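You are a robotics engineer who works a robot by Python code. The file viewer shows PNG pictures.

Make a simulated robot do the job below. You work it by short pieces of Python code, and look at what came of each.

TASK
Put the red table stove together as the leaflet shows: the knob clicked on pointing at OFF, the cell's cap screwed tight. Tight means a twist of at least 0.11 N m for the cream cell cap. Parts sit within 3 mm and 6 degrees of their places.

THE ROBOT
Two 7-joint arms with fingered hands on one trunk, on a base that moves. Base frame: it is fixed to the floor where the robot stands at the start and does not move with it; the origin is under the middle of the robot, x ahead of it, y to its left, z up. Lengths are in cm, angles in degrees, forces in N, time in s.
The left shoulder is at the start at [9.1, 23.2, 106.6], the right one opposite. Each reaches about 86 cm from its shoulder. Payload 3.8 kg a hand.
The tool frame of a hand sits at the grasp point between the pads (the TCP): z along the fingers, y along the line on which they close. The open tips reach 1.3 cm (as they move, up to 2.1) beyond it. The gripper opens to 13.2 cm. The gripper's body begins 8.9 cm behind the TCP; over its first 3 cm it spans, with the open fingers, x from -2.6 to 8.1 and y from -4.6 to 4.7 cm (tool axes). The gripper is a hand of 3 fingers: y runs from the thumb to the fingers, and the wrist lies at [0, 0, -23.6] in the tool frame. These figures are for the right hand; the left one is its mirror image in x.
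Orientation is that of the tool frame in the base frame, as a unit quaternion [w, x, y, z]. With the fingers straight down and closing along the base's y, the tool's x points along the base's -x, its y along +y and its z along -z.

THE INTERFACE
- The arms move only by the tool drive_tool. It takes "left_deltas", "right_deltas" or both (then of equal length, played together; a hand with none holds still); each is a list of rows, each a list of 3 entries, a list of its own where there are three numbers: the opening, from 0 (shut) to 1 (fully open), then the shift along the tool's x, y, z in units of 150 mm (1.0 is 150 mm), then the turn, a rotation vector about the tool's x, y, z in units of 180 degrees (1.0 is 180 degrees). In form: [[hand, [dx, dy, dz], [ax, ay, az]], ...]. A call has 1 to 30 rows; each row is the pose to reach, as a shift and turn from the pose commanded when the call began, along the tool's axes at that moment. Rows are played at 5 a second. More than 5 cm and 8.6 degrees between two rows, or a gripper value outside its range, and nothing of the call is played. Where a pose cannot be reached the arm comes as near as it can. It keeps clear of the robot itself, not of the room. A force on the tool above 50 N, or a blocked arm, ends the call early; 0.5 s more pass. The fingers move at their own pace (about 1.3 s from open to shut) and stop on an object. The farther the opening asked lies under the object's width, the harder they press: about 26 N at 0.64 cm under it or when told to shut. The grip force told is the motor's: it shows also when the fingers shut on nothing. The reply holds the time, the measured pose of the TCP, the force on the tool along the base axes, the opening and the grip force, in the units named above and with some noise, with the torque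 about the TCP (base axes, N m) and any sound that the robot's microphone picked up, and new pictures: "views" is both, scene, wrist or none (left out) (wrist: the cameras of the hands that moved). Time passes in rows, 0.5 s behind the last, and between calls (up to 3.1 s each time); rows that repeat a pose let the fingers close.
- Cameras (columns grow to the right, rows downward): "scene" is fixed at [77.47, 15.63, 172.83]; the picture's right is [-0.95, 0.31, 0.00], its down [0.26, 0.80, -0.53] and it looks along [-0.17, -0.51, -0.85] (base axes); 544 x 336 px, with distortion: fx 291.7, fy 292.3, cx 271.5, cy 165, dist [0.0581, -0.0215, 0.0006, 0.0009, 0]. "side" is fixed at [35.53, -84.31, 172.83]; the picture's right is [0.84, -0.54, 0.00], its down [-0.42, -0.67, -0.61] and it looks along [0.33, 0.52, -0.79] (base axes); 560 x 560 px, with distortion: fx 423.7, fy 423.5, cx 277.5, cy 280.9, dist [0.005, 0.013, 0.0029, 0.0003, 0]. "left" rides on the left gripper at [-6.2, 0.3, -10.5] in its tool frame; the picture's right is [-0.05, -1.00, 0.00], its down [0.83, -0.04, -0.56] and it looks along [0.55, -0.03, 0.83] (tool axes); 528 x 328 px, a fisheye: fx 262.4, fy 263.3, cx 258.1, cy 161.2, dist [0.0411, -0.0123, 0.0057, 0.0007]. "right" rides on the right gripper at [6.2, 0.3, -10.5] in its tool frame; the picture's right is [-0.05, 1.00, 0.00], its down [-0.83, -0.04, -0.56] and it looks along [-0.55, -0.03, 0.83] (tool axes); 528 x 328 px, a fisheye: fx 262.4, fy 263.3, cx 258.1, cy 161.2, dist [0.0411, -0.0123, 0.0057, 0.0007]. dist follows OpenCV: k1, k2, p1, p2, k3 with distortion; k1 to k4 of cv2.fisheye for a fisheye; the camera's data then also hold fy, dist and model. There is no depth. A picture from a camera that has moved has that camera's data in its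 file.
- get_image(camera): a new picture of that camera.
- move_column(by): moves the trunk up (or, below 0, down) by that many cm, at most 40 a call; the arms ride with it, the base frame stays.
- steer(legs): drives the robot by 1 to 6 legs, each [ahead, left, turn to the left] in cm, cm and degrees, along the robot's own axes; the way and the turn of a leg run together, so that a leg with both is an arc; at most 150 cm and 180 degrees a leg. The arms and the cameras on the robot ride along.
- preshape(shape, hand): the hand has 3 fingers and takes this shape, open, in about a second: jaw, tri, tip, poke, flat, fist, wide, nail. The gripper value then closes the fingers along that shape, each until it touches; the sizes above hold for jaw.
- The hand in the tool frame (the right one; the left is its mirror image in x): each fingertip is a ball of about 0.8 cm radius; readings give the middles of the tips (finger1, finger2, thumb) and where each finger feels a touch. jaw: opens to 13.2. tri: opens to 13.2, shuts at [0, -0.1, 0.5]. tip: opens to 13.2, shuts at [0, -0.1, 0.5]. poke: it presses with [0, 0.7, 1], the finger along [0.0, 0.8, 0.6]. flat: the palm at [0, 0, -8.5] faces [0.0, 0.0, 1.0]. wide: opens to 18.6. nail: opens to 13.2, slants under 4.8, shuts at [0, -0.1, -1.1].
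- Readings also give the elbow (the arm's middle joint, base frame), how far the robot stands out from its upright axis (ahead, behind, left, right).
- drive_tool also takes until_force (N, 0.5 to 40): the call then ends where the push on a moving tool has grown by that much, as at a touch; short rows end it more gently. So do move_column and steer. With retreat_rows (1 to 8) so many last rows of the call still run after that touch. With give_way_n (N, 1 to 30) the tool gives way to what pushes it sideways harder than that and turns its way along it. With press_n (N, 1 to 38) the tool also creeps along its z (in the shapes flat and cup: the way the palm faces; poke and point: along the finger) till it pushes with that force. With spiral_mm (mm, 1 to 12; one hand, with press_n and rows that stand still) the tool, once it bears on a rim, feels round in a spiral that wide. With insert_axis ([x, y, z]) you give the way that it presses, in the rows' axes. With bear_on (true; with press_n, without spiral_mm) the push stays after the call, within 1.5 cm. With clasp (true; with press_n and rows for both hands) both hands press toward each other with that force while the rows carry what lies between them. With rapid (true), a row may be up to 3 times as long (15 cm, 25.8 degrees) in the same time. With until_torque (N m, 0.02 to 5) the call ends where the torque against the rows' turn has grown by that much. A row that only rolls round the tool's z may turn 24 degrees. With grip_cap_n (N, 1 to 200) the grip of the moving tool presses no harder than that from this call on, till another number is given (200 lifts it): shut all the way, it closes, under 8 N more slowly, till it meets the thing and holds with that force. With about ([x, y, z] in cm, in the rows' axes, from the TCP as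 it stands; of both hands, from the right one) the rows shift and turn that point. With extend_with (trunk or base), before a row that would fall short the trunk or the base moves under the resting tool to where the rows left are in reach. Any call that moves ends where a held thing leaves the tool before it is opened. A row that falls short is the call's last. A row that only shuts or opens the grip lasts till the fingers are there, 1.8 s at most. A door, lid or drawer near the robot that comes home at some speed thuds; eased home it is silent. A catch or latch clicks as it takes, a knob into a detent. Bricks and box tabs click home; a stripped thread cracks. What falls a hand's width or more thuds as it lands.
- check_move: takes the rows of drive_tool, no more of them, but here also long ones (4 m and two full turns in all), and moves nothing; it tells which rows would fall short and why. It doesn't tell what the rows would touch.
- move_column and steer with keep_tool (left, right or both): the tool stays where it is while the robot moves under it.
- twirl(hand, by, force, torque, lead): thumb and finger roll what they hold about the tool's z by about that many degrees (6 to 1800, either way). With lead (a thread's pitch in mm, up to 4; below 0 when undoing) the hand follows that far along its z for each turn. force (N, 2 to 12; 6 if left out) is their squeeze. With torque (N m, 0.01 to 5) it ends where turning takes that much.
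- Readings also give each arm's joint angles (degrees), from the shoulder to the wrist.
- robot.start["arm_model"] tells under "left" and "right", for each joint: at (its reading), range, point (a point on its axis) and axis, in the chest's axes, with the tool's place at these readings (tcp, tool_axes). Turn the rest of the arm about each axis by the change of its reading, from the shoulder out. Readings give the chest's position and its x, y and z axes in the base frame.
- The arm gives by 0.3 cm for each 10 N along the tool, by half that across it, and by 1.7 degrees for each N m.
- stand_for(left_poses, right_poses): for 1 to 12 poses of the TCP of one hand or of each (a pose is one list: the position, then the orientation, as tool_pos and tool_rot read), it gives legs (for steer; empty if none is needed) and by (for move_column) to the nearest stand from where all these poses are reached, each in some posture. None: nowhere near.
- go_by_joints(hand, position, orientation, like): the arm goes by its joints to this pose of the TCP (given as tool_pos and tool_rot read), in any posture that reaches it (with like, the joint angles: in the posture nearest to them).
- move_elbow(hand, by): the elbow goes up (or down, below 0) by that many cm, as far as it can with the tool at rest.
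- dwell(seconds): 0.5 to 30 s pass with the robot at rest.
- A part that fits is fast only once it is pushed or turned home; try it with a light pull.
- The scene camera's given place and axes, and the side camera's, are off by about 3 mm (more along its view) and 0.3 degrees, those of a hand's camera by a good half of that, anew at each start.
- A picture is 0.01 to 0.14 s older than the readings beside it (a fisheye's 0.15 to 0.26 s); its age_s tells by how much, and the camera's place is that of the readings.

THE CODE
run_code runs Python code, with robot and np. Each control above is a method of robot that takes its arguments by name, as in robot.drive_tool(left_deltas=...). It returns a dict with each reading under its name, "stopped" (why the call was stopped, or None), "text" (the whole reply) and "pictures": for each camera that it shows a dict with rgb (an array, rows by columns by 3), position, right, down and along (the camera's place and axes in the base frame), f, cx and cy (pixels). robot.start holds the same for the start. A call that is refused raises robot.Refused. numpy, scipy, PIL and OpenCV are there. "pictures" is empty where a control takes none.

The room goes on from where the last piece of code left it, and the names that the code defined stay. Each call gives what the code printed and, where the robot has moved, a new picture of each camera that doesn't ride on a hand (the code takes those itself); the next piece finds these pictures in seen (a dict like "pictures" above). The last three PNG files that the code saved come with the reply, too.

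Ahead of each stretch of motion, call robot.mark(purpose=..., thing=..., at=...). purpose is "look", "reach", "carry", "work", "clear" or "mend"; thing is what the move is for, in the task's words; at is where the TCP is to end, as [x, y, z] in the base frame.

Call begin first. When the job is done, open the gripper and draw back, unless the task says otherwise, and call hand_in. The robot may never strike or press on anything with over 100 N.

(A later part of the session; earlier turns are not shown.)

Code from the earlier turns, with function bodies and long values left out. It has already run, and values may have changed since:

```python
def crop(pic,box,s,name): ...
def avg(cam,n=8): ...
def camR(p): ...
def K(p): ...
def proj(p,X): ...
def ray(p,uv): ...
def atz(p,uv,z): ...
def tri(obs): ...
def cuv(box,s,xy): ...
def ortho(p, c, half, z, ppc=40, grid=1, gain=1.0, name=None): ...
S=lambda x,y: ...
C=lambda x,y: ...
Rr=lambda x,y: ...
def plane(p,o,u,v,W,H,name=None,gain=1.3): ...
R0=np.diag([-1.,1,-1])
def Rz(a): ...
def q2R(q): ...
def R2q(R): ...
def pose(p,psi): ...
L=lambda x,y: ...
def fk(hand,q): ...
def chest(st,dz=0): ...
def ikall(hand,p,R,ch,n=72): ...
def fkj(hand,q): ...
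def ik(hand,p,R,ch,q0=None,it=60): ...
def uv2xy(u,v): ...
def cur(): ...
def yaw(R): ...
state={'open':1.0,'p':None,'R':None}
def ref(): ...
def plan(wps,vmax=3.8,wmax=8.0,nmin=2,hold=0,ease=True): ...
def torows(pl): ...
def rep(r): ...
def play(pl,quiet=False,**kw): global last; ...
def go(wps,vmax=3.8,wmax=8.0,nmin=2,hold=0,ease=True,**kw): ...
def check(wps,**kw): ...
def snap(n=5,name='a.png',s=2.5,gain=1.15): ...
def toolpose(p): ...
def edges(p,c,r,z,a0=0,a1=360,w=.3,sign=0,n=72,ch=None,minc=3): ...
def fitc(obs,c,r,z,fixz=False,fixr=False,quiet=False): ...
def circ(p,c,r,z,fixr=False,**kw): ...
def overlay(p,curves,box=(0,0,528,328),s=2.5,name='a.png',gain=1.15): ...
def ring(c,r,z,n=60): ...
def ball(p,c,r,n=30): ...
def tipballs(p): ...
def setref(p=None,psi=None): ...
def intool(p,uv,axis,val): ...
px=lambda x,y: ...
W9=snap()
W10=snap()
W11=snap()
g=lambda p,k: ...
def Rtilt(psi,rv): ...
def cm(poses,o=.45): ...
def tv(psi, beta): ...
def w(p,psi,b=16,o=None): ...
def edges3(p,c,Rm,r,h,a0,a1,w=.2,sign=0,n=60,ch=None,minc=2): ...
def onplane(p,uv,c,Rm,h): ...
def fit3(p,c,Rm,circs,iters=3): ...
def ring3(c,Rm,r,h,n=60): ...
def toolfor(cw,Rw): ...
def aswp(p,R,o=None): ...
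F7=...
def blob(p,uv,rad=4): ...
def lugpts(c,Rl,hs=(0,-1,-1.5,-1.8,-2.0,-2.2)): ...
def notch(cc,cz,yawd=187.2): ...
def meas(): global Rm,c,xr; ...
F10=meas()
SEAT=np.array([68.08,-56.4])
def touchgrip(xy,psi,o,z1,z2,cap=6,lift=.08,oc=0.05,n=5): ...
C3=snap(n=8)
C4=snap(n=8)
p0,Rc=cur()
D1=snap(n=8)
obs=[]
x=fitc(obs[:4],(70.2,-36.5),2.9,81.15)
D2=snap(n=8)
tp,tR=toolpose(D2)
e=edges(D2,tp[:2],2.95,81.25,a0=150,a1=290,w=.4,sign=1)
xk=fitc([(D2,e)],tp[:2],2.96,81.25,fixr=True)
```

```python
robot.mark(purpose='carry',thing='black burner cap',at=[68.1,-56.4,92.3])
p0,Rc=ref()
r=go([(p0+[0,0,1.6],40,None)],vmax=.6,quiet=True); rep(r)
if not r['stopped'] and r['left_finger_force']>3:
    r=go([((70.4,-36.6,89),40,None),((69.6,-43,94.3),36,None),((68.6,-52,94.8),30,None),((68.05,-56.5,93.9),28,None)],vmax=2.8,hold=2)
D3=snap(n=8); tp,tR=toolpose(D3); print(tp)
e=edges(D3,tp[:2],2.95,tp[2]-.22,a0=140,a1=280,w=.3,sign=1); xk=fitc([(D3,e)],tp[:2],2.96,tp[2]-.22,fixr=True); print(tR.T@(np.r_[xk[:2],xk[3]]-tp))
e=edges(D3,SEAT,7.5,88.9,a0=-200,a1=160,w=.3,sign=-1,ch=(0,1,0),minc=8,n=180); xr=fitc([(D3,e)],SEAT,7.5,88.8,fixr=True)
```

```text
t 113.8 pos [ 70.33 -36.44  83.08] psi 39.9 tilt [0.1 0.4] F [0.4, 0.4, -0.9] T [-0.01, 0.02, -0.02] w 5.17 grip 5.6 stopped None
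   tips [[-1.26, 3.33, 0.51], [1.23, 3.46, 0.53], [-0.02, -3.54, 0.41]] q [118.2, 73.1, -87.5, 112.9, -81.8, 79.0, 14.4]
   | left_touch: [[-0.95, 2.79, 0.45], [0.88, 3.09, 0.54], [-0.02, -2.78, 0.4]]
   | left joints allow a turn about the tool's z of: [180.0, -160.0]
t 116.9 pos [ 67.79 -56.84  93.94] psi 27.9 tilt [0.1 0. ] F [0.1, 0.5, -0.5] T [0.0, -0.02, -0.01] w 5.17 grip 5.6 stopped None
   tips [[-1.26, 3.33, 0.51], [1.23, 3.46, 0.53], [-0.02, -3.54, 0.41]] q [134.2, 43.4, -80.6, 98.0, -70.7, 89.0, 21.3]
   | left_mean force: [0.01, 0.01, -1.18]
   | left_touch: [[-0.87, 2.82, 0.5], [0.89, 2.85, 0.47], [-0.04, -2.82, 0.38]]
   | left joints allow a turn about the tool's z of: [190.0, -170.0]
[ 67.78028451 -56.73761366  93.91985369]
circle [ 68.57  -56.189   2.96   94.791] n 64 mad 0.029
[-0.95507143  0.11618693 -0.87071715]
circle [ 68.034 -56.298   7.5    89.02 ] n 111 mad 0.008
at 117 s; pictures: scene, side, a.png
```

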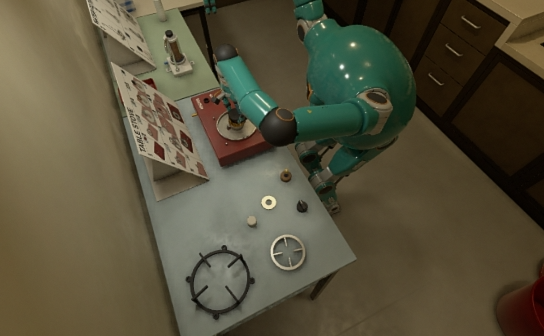

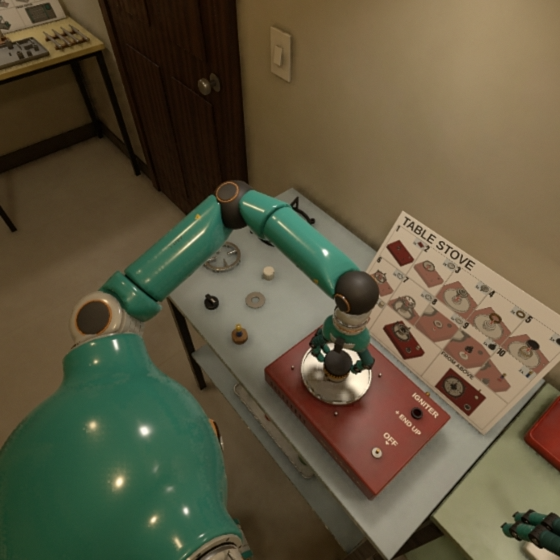

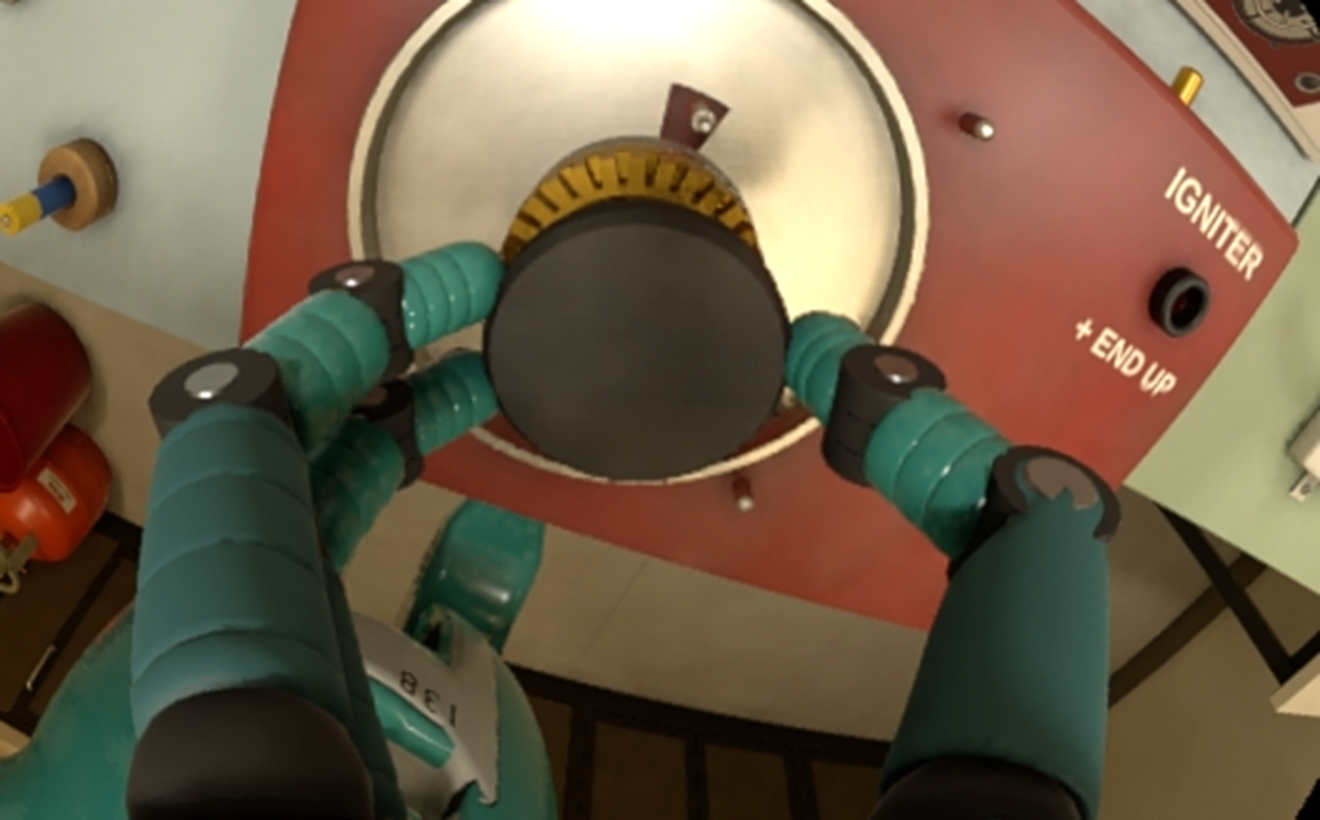

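```python
p0,Rc=ref(); t=p0+[.29,.38,0]
r=go([(t+[0,0,-.55],28,None),(t+[0,0,-2.2],28,None)],vmax=.2,ease=False,until_force=3)
D4=snap(n=8); tp,tR=toolpose(D4); print(tp)
e=edges(D4,SEAT,7.5,88.9,a0=-200,a1=160,w=.3,sign=-1,ch=(0,1,0),minc=8,n=180); xr=fitc([(D4,e)],SEAT,7.5,88.8,fixr=True)
print('tool above rim',tp[2]-xr[3], tp[:2]-xr[:2])
```

```text
t 119.8 pos [ 68.39 -56.28  92.52] psi 27.9 tilt [0. 0.] F [-0.3, 1.3, 0.4] T [0.0, -0.01, -0.05] w 5.16 grip 6.0 stopped stopped in row 12 (left hand): the force on the tool changed by as much as was asked; the commanded pose now lies on the row's line, as far along as the tool got
   tips [[-1.17, 3.32, 0.51], [1.23, 3.46, 0.53], [-0.02, -3.54, 0.41]] q [132.6, 43.9, -81.2, 98.7, -72.2, 88.0, 20.9]
   | left_touch: [[-0.88, 2.79, 0.39], [0.91, 2.86, 0.5], [-0.05, -2.88, 0.35]]
   | left joints allow a turn about the tool's z of: [190.0, -180.0]
   | stopped in row 12 (left hand): the force on the tool changed by as much as was asked; the commanded pose now lies on the row's line, as far along as the tool got
[ 68.22332822 -56.17860705  92.46860131]
circle [ 68.099 -56.195   7.5    88.966] n 118 mad 0.007
tool above rim 3.502976970963445 [0.12445565 0.01626036]
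at 120 s; pictures: scene, side, a.png
```

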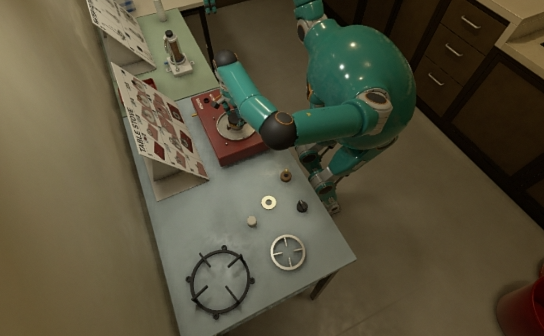

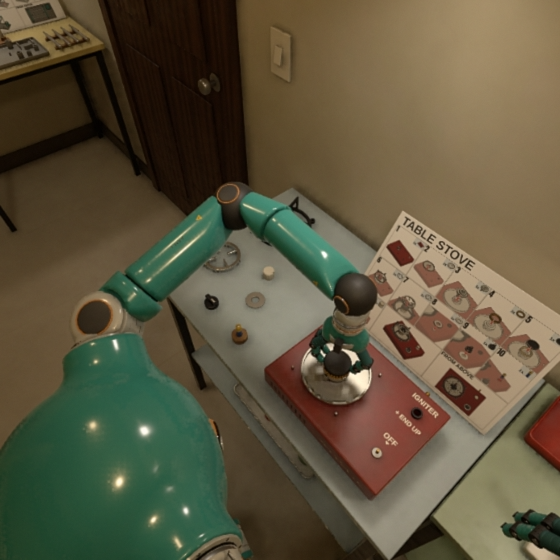

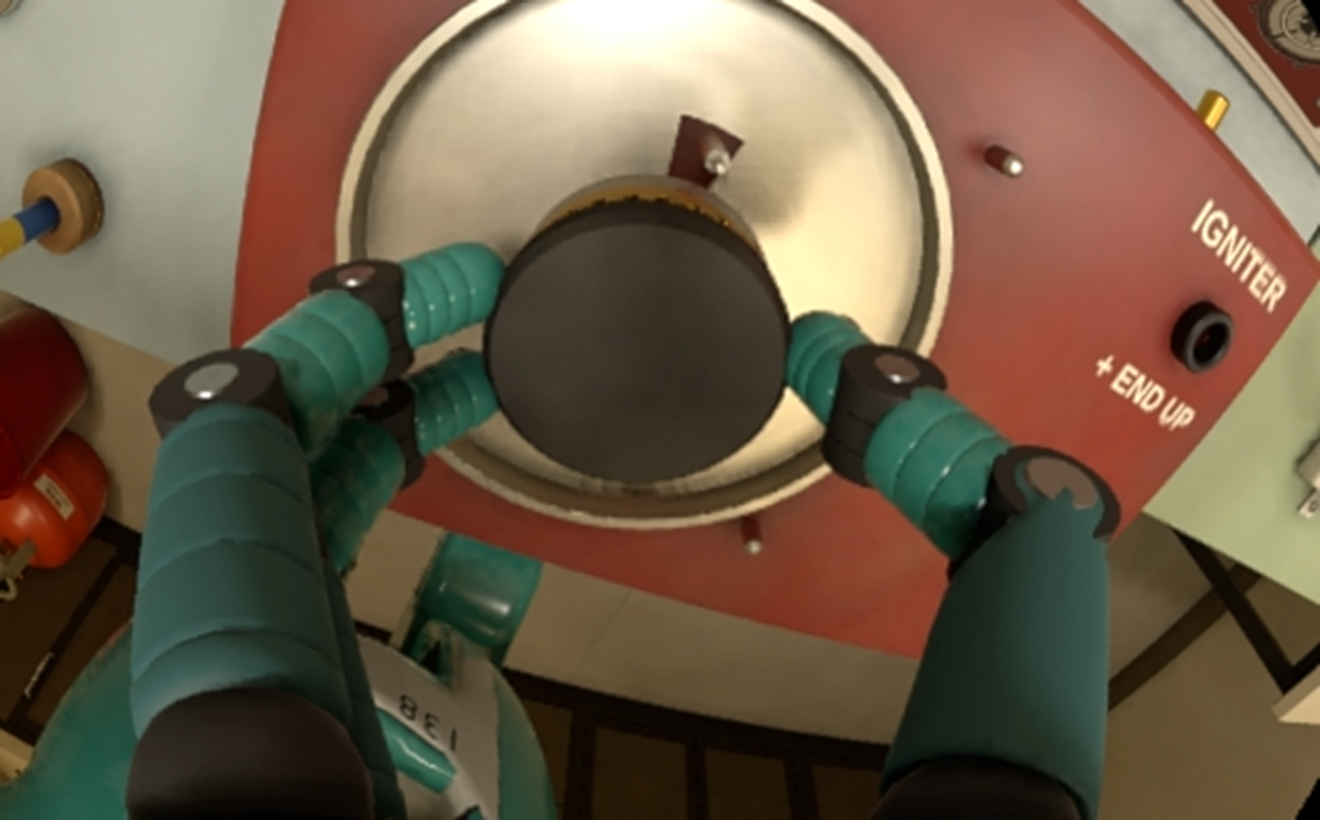

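```python
robot.mark(purpose='clear',thing='black burner cap',at=[68.2,-56.3,95])
p0,Rc=cur(); state['p']=p0; state['R']=Rz(28)@R0
r=play([(p0,state['R'],.42)],quiet=True)
robot.mark(purpose='reach',thing='pan support',at=[86.7,-6.3,79.9])
wps=[(p0+[0,.3,2.6],28,.46),((72,-40,96),34,.75),((80.5,-17,93),44,1.0),((86.3,-6.8,89.5),49,1.0),((86.7,-6.3,86),49,1.0)]
r=check(wps)
if 'every row' in r['text']:
    r=go(wps,hold=2)
    G1=snap(n=8); tp,tR=toolpose(G1); print(tp)
    ortho(G1,(86.7,-6.3),12,80.7,45,1,1.4,'b.png');
```

```text
18 rows
every row is in reach
left fingertips at the last pose, as now bent (base frame): [[83.8, -2.3, 85.4], [82.2, -4.1, 85.4], [90.0, -9.3, 85.5]]
t 125.0 pos [86.38 -6.16 85.6 ] psi 48.9 tilt [0.3 0.4] F [0.3, 0.3, 0.6] T [-0.01, -0.01, -0.01] w 18.59 grip 0.0 stopped None
   tips [[-1.18, 10.26, -1.33], [1.18, 10.17, -1.33], [-0.03, -10.19, -1.55]] q [112.7, 67.0, -85.2, 34.7, -77.8, 89.9, -48.8]
   | left_mean force: [-0.21, 0.11, -0.22]
   | left joints allow a turn about the tool's z of: [120.0, -220.0]
[86.35140652 -6.12865996 85.7255779 ]
at 125 s; pictures: scene, side, a.png, b.png
```

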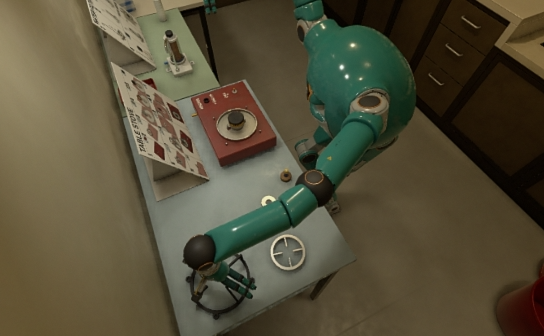

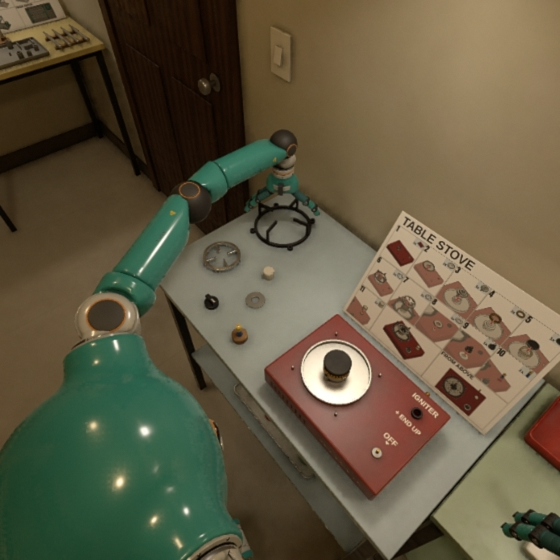

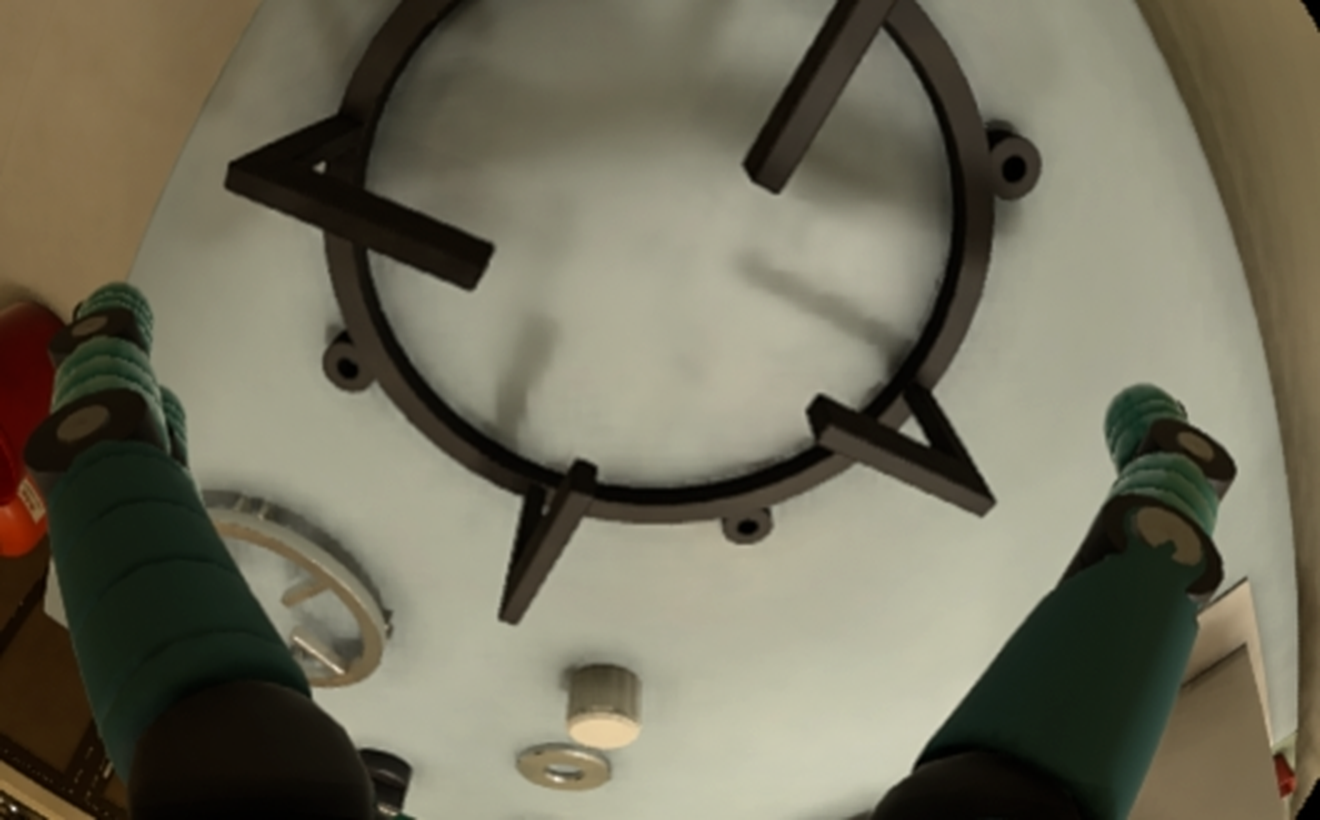

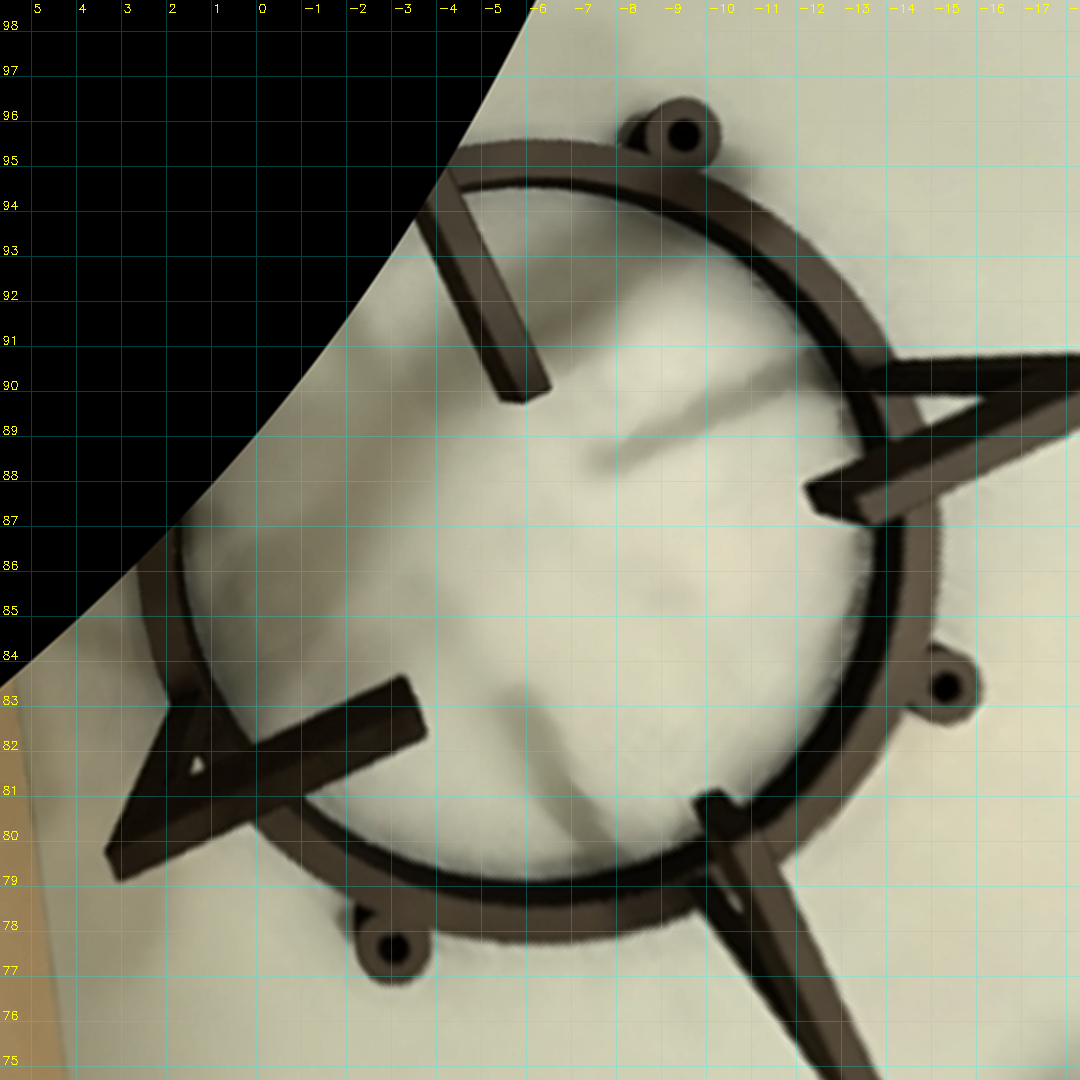

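```python
r=go([((87.05,-6.28,83),49.3,1.0),((87.08,-6.29,80.7),49.3,.985)],vmax=1.0,until_force=3)
G2=snap(n=6); tp,tR=toolpose(G2); print(tp)
e=edges(G2,(86.74,-6.12),8.7,81.1,a0=130,a1=340,w=.35,sign=1,minc=8,n=120); xg=fitc([(G2,e)],(86.74,-6.12),8.7,81.1,fixr=True)
e1=edges(G1,(86.74,-6.12),8.7,81.1,a0=130,a1=340,w=.35,sign=1,minc=8,n=120); fitc([(G1,e1),(G2,e)],(86.74,-6.12),8.7,81.1)
```

```text
t 127.7 pos [86.71 -6.31 80.55] psi 49.5 tilt [0.2 0.4] F [-0.5, 0.3, 0.0] T [-0.02, 0.01, 0.02] w 18.26 grip 0.1 stopped None
   tips [[-1.24, 10.04, -1.1], [1.24, 10.01, -1.01], [0.03, -10.15, -1.51]] q [107.5, 64.5, -84.6, 32.9, -77.1, 85.1, -49.0]
   | left joints allow a turn about the tool's z of: [120.0, -220.0]
[86.62432978 -6.36960039 80.7104497 ]
circle [86.642 -6.347  8.7   81.007] n 78 mad 0.009
circle [86.726 -6.188  8.697 81.105] n 167 mad 0.022
at 128 s; pictures: scene, side, a.png
```

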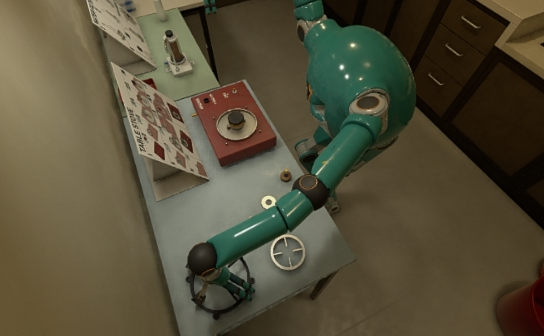

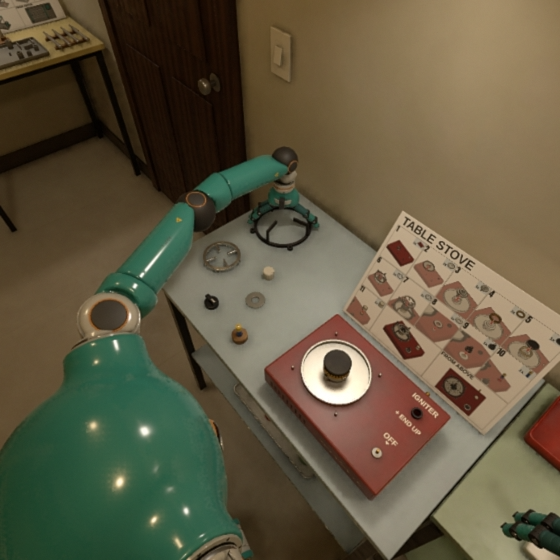

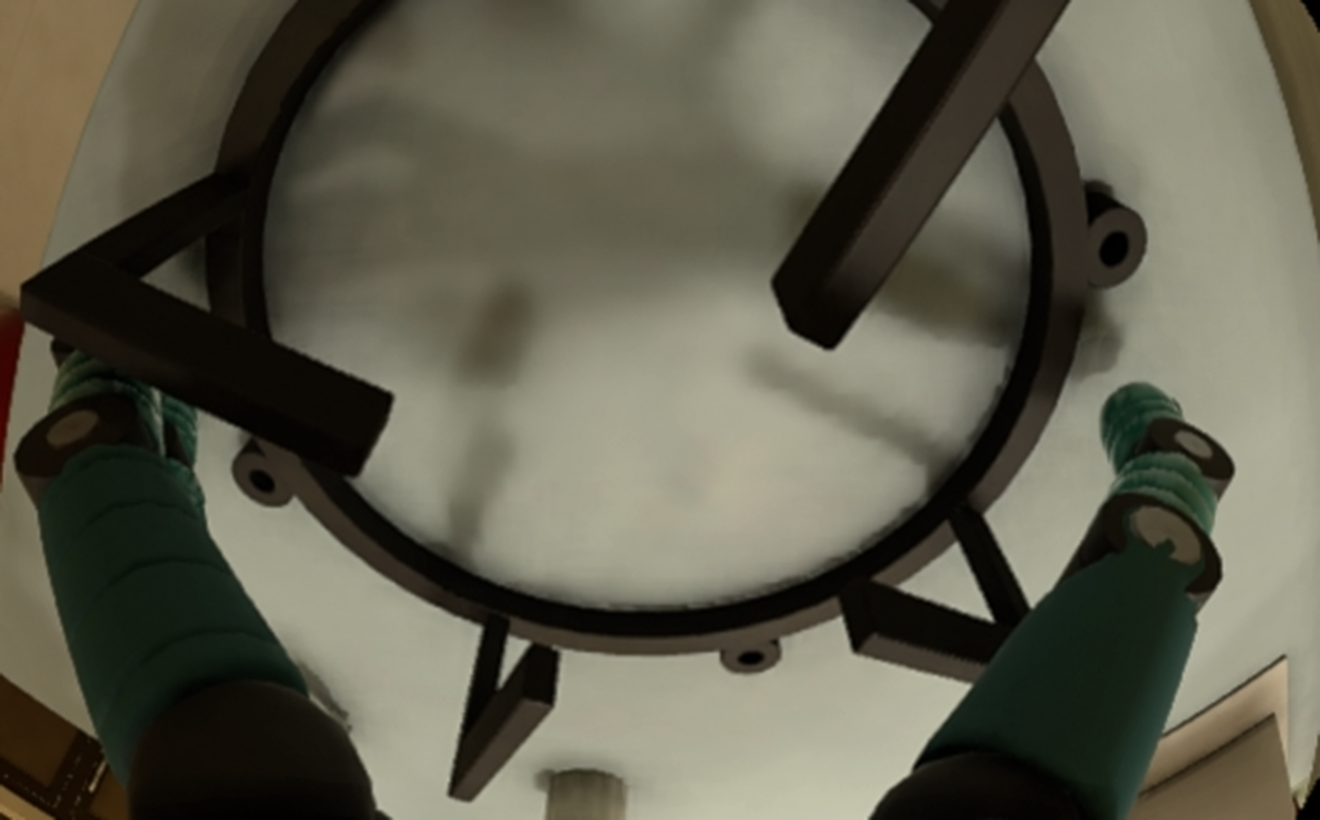

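```python
r=go([((87.09,-6.27,79.4),49.3,.975)],vmax=.2,ease=False,until_force=2)
p0,Rc=cur(); state['p']=p0; state['R']=Rc
t=p0+[0,0,.22]
r=play([(t,Rc,.96),(t,Rc,.75),(t,Rc,.75),(t,Rc,.75)],grip_cap_n=12)
G3=snap(n=6); tp,tR=toolpose(G3); print(tp)
e=edges(G3,(86.7,-6.25),8.7,81.1,a0=130,a1=340,w=.35,sign=1,minc=8,n=120); xg=fitc([(G3,e)],(86.74,-6.12),8.7,81.1,fixr=True); print(tR.T@(np.r_[xg[:2],xg[3]]-tp))
```

```text
t 129.8 pos [86.73 -6.13 79.67] psi 49.5 tilt [0.5 0.2] F [-1.0, 0.5, 0.5] T [0.12, 0.11, 0.07] w 18.11 grip 0.0 stopped stopped in row 7 (left hand): the force on the tool changed by as much as was asked; the commanded pose now lies on the row's line, as far along as the tool got
   tips [[-1.19, 9.79, -0.94], [1.24, 10.01, -1.01], [-0.06, -9.96, -1.42]] q [106.5, 64.0, -84.6, 32.5, -77.1, 84.2, -49.0]
   | left_touch: [[-1.21, 9.72, -0.32], -, -]
   | left joints allow a turn about the tool's z of: [120.0, -220.0]
   | stopped in row 7 (left hand): the force on the tool changed by as much as was asked; the commanded pose now lies on the row's line, as far along as the tool got
t 130.9 pos [86.81 -6.24 79.76] psi 49.5 tilt [0.3 0.2] F [-0.9, -0.1, 3.1] T [-0.06, -0.11, 0.01] w 17.45 grip 11.9 stopped None
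   tips [[-1.2, 9.36, -0.73], [1.18, 9.47, -0.9], [0.01, -9.56, -0.95]] q [106.8, 63.9, -84.4, 32.1, -77.0, 84.4, -49.4]
   | left_mean force: [-1.48, -0.08, 3.57]
   | left_touch: [[-1.09, 8.79, -0.79], [0.94, 8.74, -0.91], [-0.04, -8.84, -1.18]]
   | left joints allow a turn about the tool's z of: [120.0, -220.0]
[86.82307302 -6.14645072 79.91477738]
circle [86.773 -6.162  8.7   81.119] n 80 mad 0.01
[ 0.041656    0.03397559 -1.20413011]
at 131 s; pictures: scene, side, a.png
```

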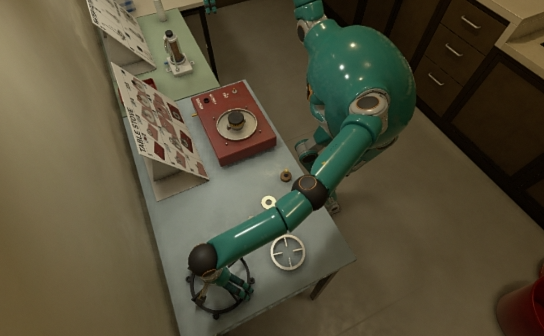

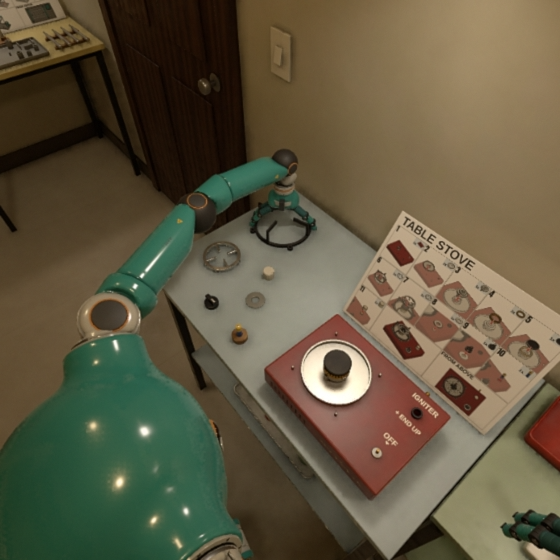

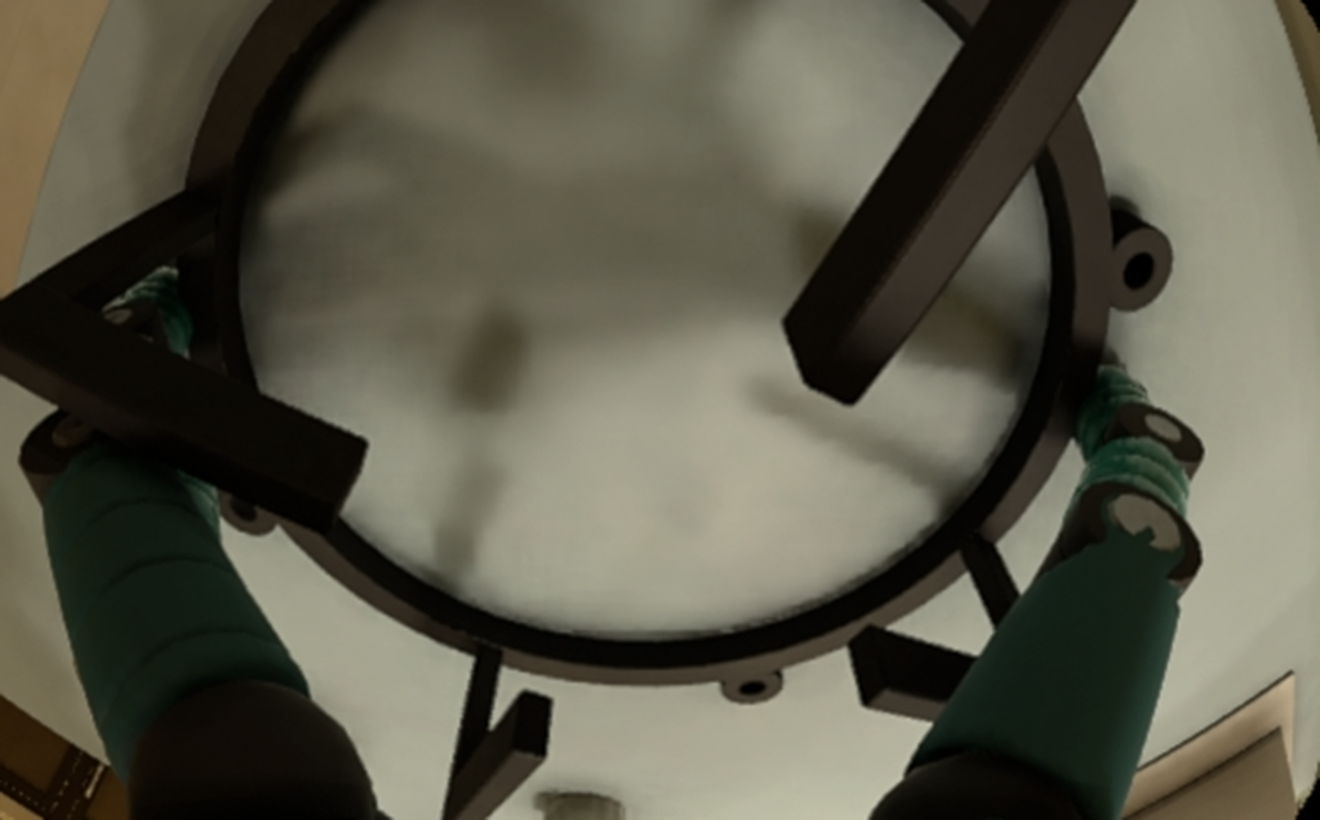

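```python
robot.mark(purpose='carry',thing='pan support',at=[68.1,-56.3,87.6])
p0,Rc=ref()
r=go([(p0+[-.2,0,2.0],49.3,None)],vmax=.6,hold=2)
G4=snap(n=4)
```

```text
t 132.9 pos [86.67 -6.21 81.71] psi 49.4 tilt [-0.3  0. ] F [0.7, 0.1, 2.8] T [0.02, 0.02, 0.02] w 15.55 grip 12.3 stopped stopped in row 8 (left hand): the held thing left the tool; the commanded pose is now the measured one
   tips [[-1.31, 8.14, 0.06], [1.22, 8.1, 0.0], [-0.03, -8.02, -0.04]] q [108.4, 65.3, -84.1, 33.0, -77.0, 86.2, -49.3]
   | left_mean force: [0.17, 0.14, -0.27]
   | left_touch: [[-1.18, 8.07, 0.78], [1.13, 8.09, 0.76], [0.0, -8.22, 0.85]]
   | left joints allow a turn about the tool's z of: [120.0, -220.0]
   | stopped in row 8 (left hand): the held thing left the tool; the commanded pose is now the measured one
at 133 s; pictures: scene, side, a.png
```

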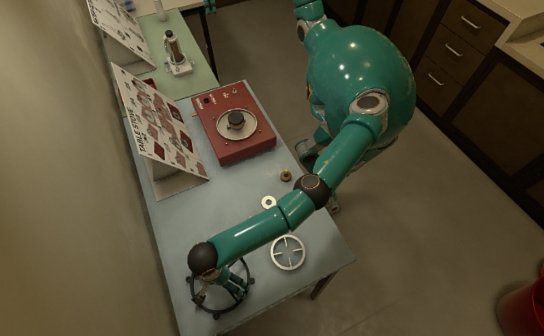

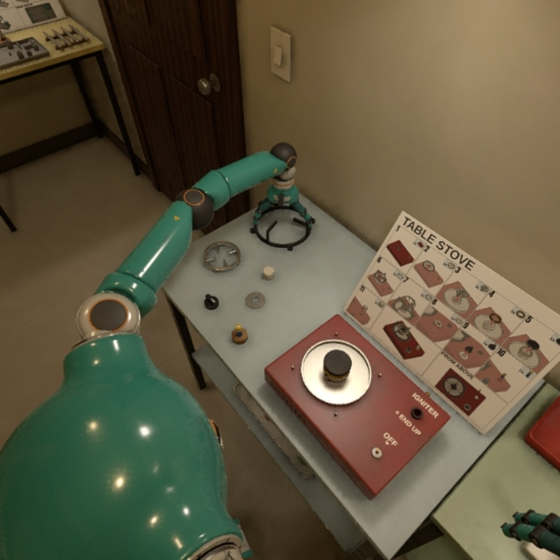

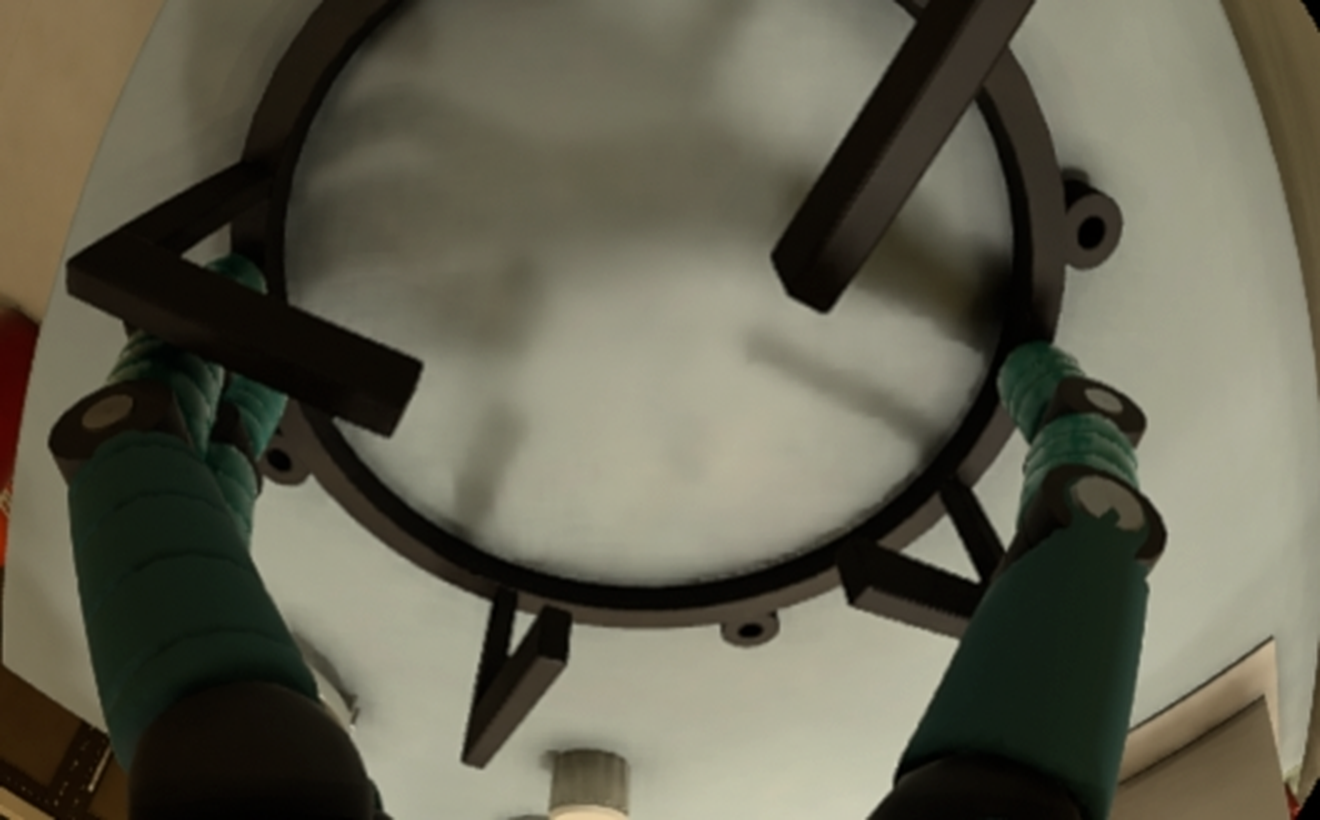

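```python
tp,tR=toolpose(G4); print(tp)
e=edges(G4,(86.7,-6.2),8.7,81.1,a0=160,a1=300,w=.35,sign=1,minc=8,n=120); xg=fitc([(G4,e)],(86.74,-6.12),8.7,81.1,fixz=True,fixr=True)
robot.mark(purpose='mend',thing='pan support',at=[86.8,-6.2,79.9])
p0,Rc=cur(); state['p']=p0; state['R']=Rc; d=xg[:2]-tp[:2]; print(d)
Rg=Rz(49.3)@R0; t=p0+[d[0],d[1],0]
r=play([(p0+[0,0,.1],Rg,.985),(t+[0,0,.1],Rg,.985)],quiet=True)
r=go([((t[0],t[1],80.3),49.3,.98),((t[0],t[1],79.1),49.3,.975)],vmax=.25,ease=False,until_force=2.5)
p0,Rc=cur(); state['p']=p0; state['R']=Rc
t=p0+[0,0,.12]
r=play([(t,Rc,.95),(t,Rc,.6),(t,Rc,.6),(t,Rc,.6),(t,Rc,.6)],grip_cap_n=26)
G5=snap(n=4); tp,tR=toolpose(G5); print(tp)
e=edges(G5,(86.7,-6.25),8.7,81.1,a0=130,a1=340,w=.35,sign=1,minc=8,n=120); xg=fitc([(G5,e)],(86.74,-6.12),8.7,81.1,fixr=True); print(tR.T@(np.r_[xg[:2],xg[3]]-tp))
```

```text
[86.62483324 -6.11872549 81.82259328]
circle [86.585 -6.314  8.7   81.1  ] n 85 mad 0.021
[-0.03943053 -0.19485272]
t 136.5 pos [86.65 -6.29 79.53] psi 49.4 tilt [-0.1  0.3] F [-0.4, 0.0, 2.4] T [0.14, 0.11, -0.03] w 18.15 grip 0.1 stopped stopped in row 11 (left hand): the force on the tool changed by as much as was asked; the commanded pose now lies on the row's line, as far along as the tool got
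   tips [[-1.22, 9.83, -1.05], [1.18, 9.95, -1.09], [-0.02, -9.9, -1.46]] q [106.2, 64.8, -83.9, 33.9, -76.9, 84.1, -48.7]
   | left_touch: [[-1.13, 9.92, -0.43], [1.14, 9.95, -0.39], -]
   | left joints allow a turn about the tool's z of: [120.0, -220.0]
   | stopped in row 11 (left hand): the force on the tool changed by as much as was asked; the commanded pose now lies on the row's line, as far along as the tool got
t 137.7 pos [86.69 -6.27 79.98] psi 49.4 tilt [-0.2  0.1] F [-1.3, 0.2, 5.4] T [-0.01, -0.01, -0.01] w 17.48 grip 25.5 stopped None
   tips [[-1.19, 9.41, -0.67], [1.21, 9.35, -0.72], [-0.01, -9.35, -0.92]] q [106.6, 64.7, -83.9, 33.4, -77.0, 84.3, -48.9]
   | left_mean force: [-0.58, 0.16, 5.42]
   | left_touch: [[-1.18, 8.71, -0.88], [1.13, 8.72, -0.95], [-0.09, -8.74, -1.09]]
   | left joints allow a turn about the tool's z of: [120.0, -220.0]
[86.67652463 -6.37302467 79.97080438]
circle [86.702 -6.249  8.7   81.076] n 80 mad 0.01
[-0.10859023  0.06089677 -1.10559581]
at 138 s; pictures: scene, side, a.png
```

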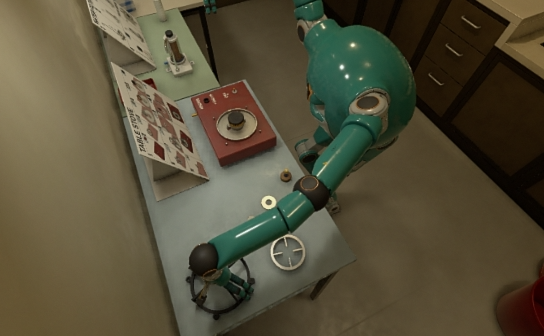

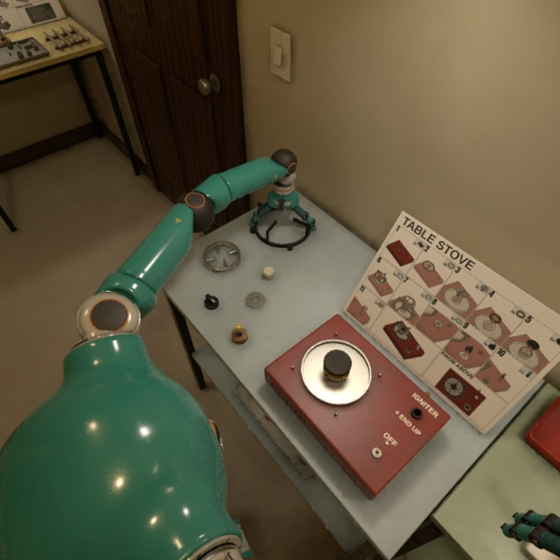

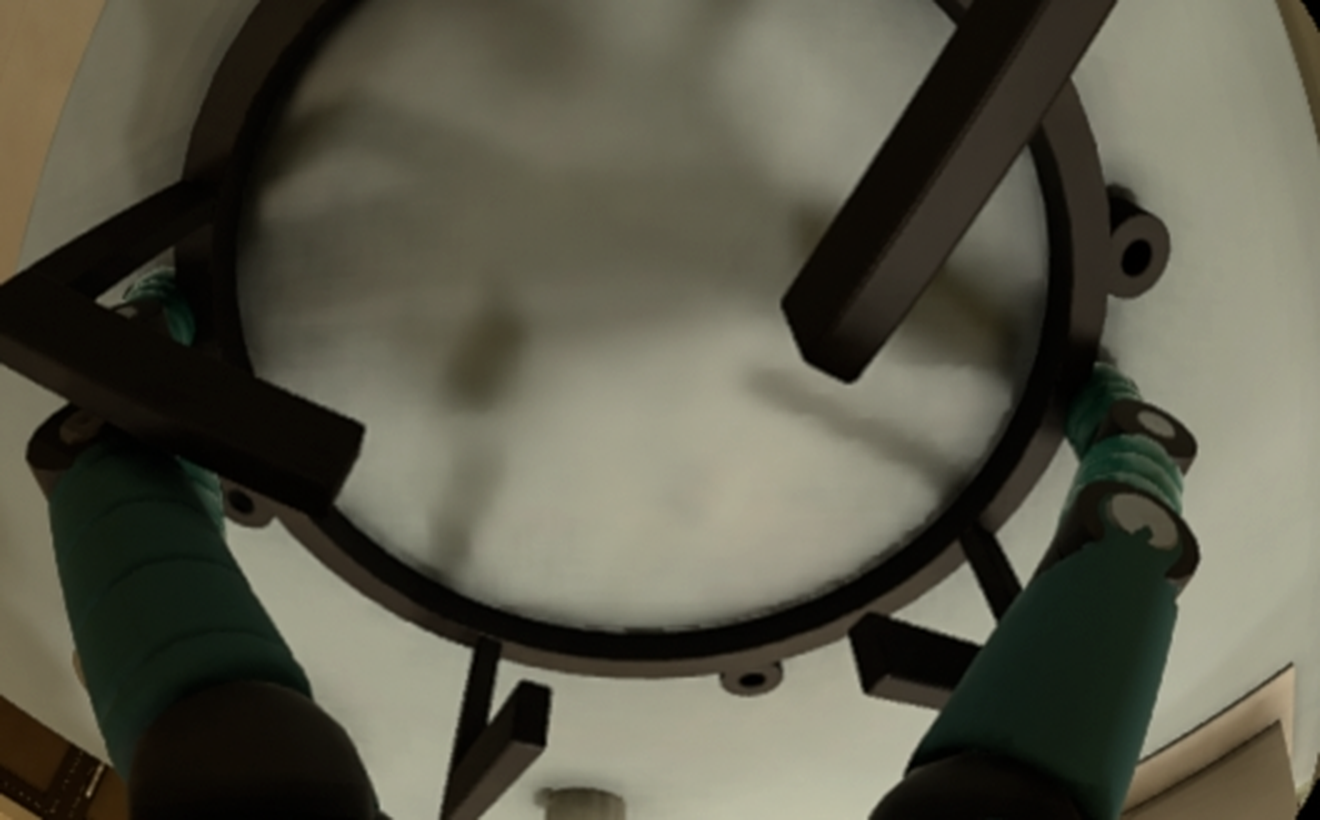

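```python
p0,Rc=ref()
r=go([(p0+[0,0,.95],49.3,None)],vmax=.2,ease=False,hold=4)
G6=snap(n=4); tp,tR=toolpose(G6); print(tp)
e=edges(G6,tp[:2],8.7,tp[2]+1.1,a0=130,a1=340,w=.5,sign=1,minc=8,n=120); xg=fitc([(G6,e)],(86.74,-6.12),8.7,81.1,fixr=True); print(tR.T@(np.r_[xg[:2],xg[3]]-tp))
```

```text
t 140.0 pos [86.77 -6.4  81.76] psi 49.5 tilt [ 0.1 -0.8] F [0.1, -0.5, 18.4] T [0.06, 0.19, -0.01] w 11.59 grip 25.7 stopped None
   tips [[-1.15, 5.23, 0.92], [1.25, 5.31, 0.93], [-0.04, -4.85, 0.95]] q [108.1, 66.5, -83.8, 36.1, -77.5, 84.9, -47.4]
   | left_mean force: [0.93, -1.67, 7.82]
   | left_touch: [[-0.98, 5.64, 1.8], [1.42, 5.73, 1.62], [0.33, -5.19, 1.68]]
   | left joints allow a turn about the tool's z of: [120.0, -220.0]
[86.39641588 -6.212337   81.72003726]
circle [87.045 -5.537  8.7   83.135] n 9 mad 0.073
[-0.95055917 -0.04850658 -1.40445757]
at 140 s; pictures: scene, side, a.png
```

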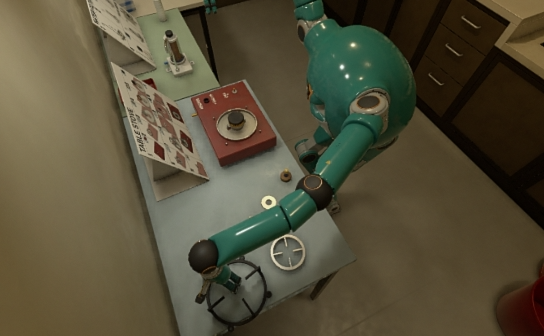

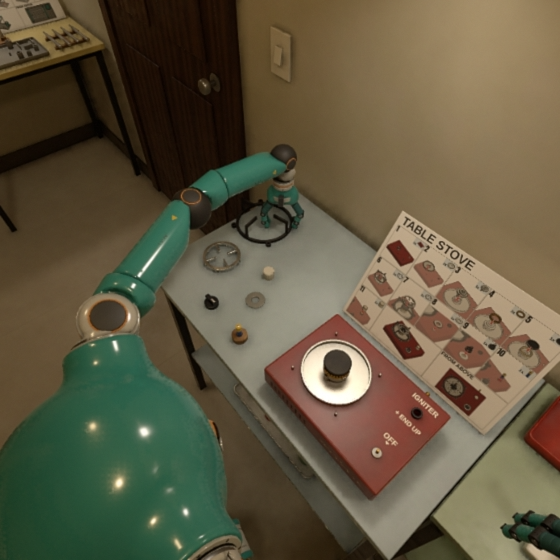

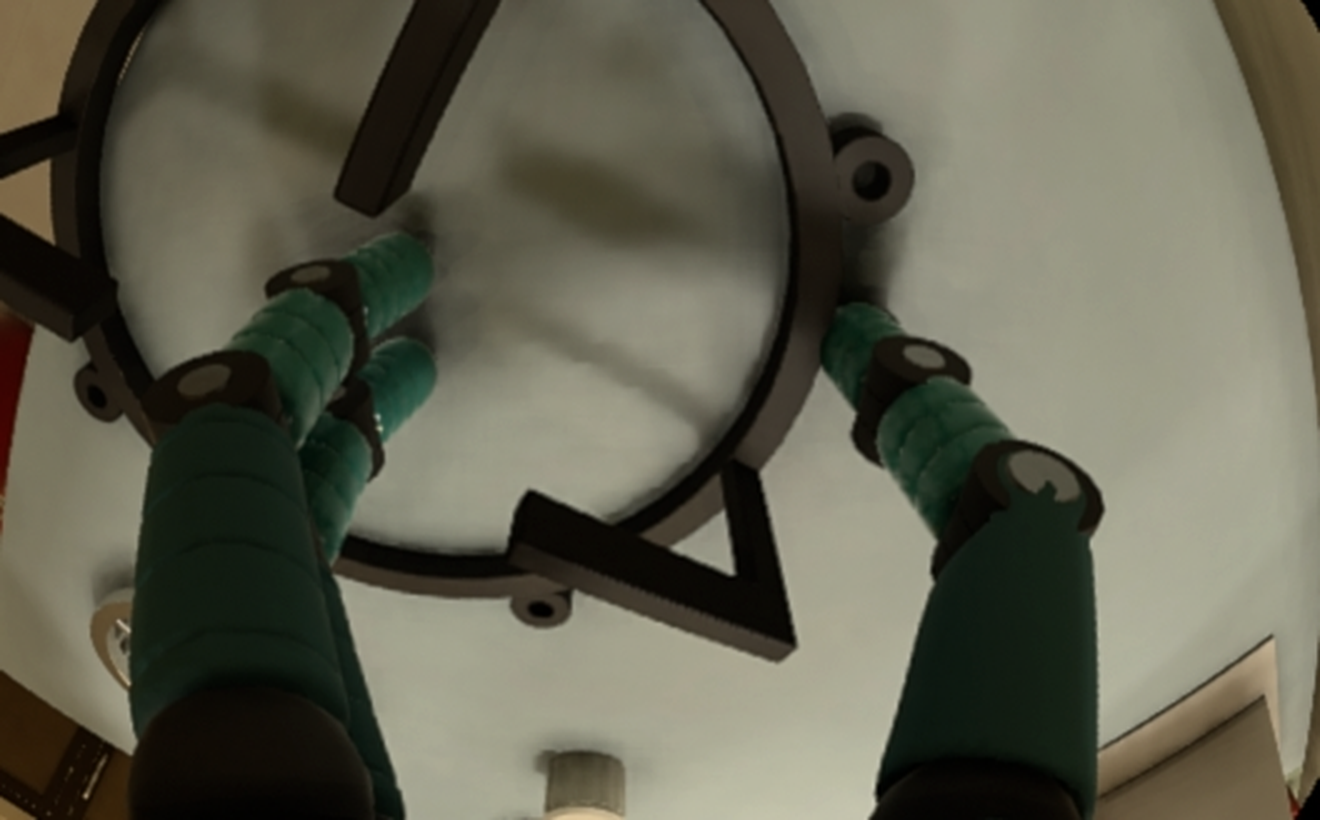

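```python
G6=avg('left',12); tp,tR=toolpose(G6)
ortho(G6,(84,-3),12,81.1,45,1,1.6,'b.png')
ey=np.array([atz(G6,px(*q),81.1) for q in [(871,179),(541,609),(97,392)]])[:,:2]; print(ey, np.linalg.norm(ey[0]-ey[2]))
gc=(ey[0]+ey[2])/2; gy=np.degrees(np.arctan2(*(ey[0]-ey[2])[::-1])); print(gc,gy, tR.T@(np.r_[gc,81.1]-tp))
# bar heights from two earlier pictures
for nm,a,b in [('bar inner top corner',(G1,px(777,193)),(G2,px(830,349))),('far bar outer top',(G1,px(513,625)),(G2,px(468,801))),('bar inner bottom',(G1,px(744,165)),(G2,px(772,284)))]:
    X,e=tri([a,b]); print(nm,X.round(2),np.linalg.norm(X[:2]-[86.7,-6.2]).round(2),e)
for nm,q,x in [('th k2',(1158,425),-1.0),('th k1',(1140,515),-1.2),('f k1',(72,432),-2.4)]: print(nm,intool(G5,px(*q),0,x).round(2))
print('table edge',atz(G6,px(3,520),80),atz(G6,px(32,330),80),atz(G1,px(130,280),80),atz(G1,px(262,3),80))
```

```text
[[ 91.70292145  -5.86637526]
 [ 79.44481699 -10.66414933]
 [ 74.71768618   1.66895799]] 18.581697020909484
[83.21030381 -2.09870864] -23.92399871756877 [-1.04355869  5.09407277  0.64738121]
bar inner top corner [90.1  -4.66 86.26] 3.74 [array([-0.5,  0.2]), array([ 1. , -0.3])]
far bar outer top [ 78.81 -10.17  85.74] 8.83 [array([0.6, 0.2]), array([-0.8, -0.2])]
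bar inner bottom [89.92 -4.2  85.44] 3.79 [array([-0.4,  0.1]), array([ 0.6, -0.1])]
th k2 [-1.   -9.26 -2.68]
th k1 [-1.2  -6.75 -5.22]
f k1 [-2.4   6.69 -5.91]
table edge [62.00235284  3.25521567 80.        ] [73.0261826   4.72422516 80.        ] [73.25176719  4.23673009 80.        ] [83.29731844  5.65371291 80.        ]
at 140 s; pictures: b.png
```

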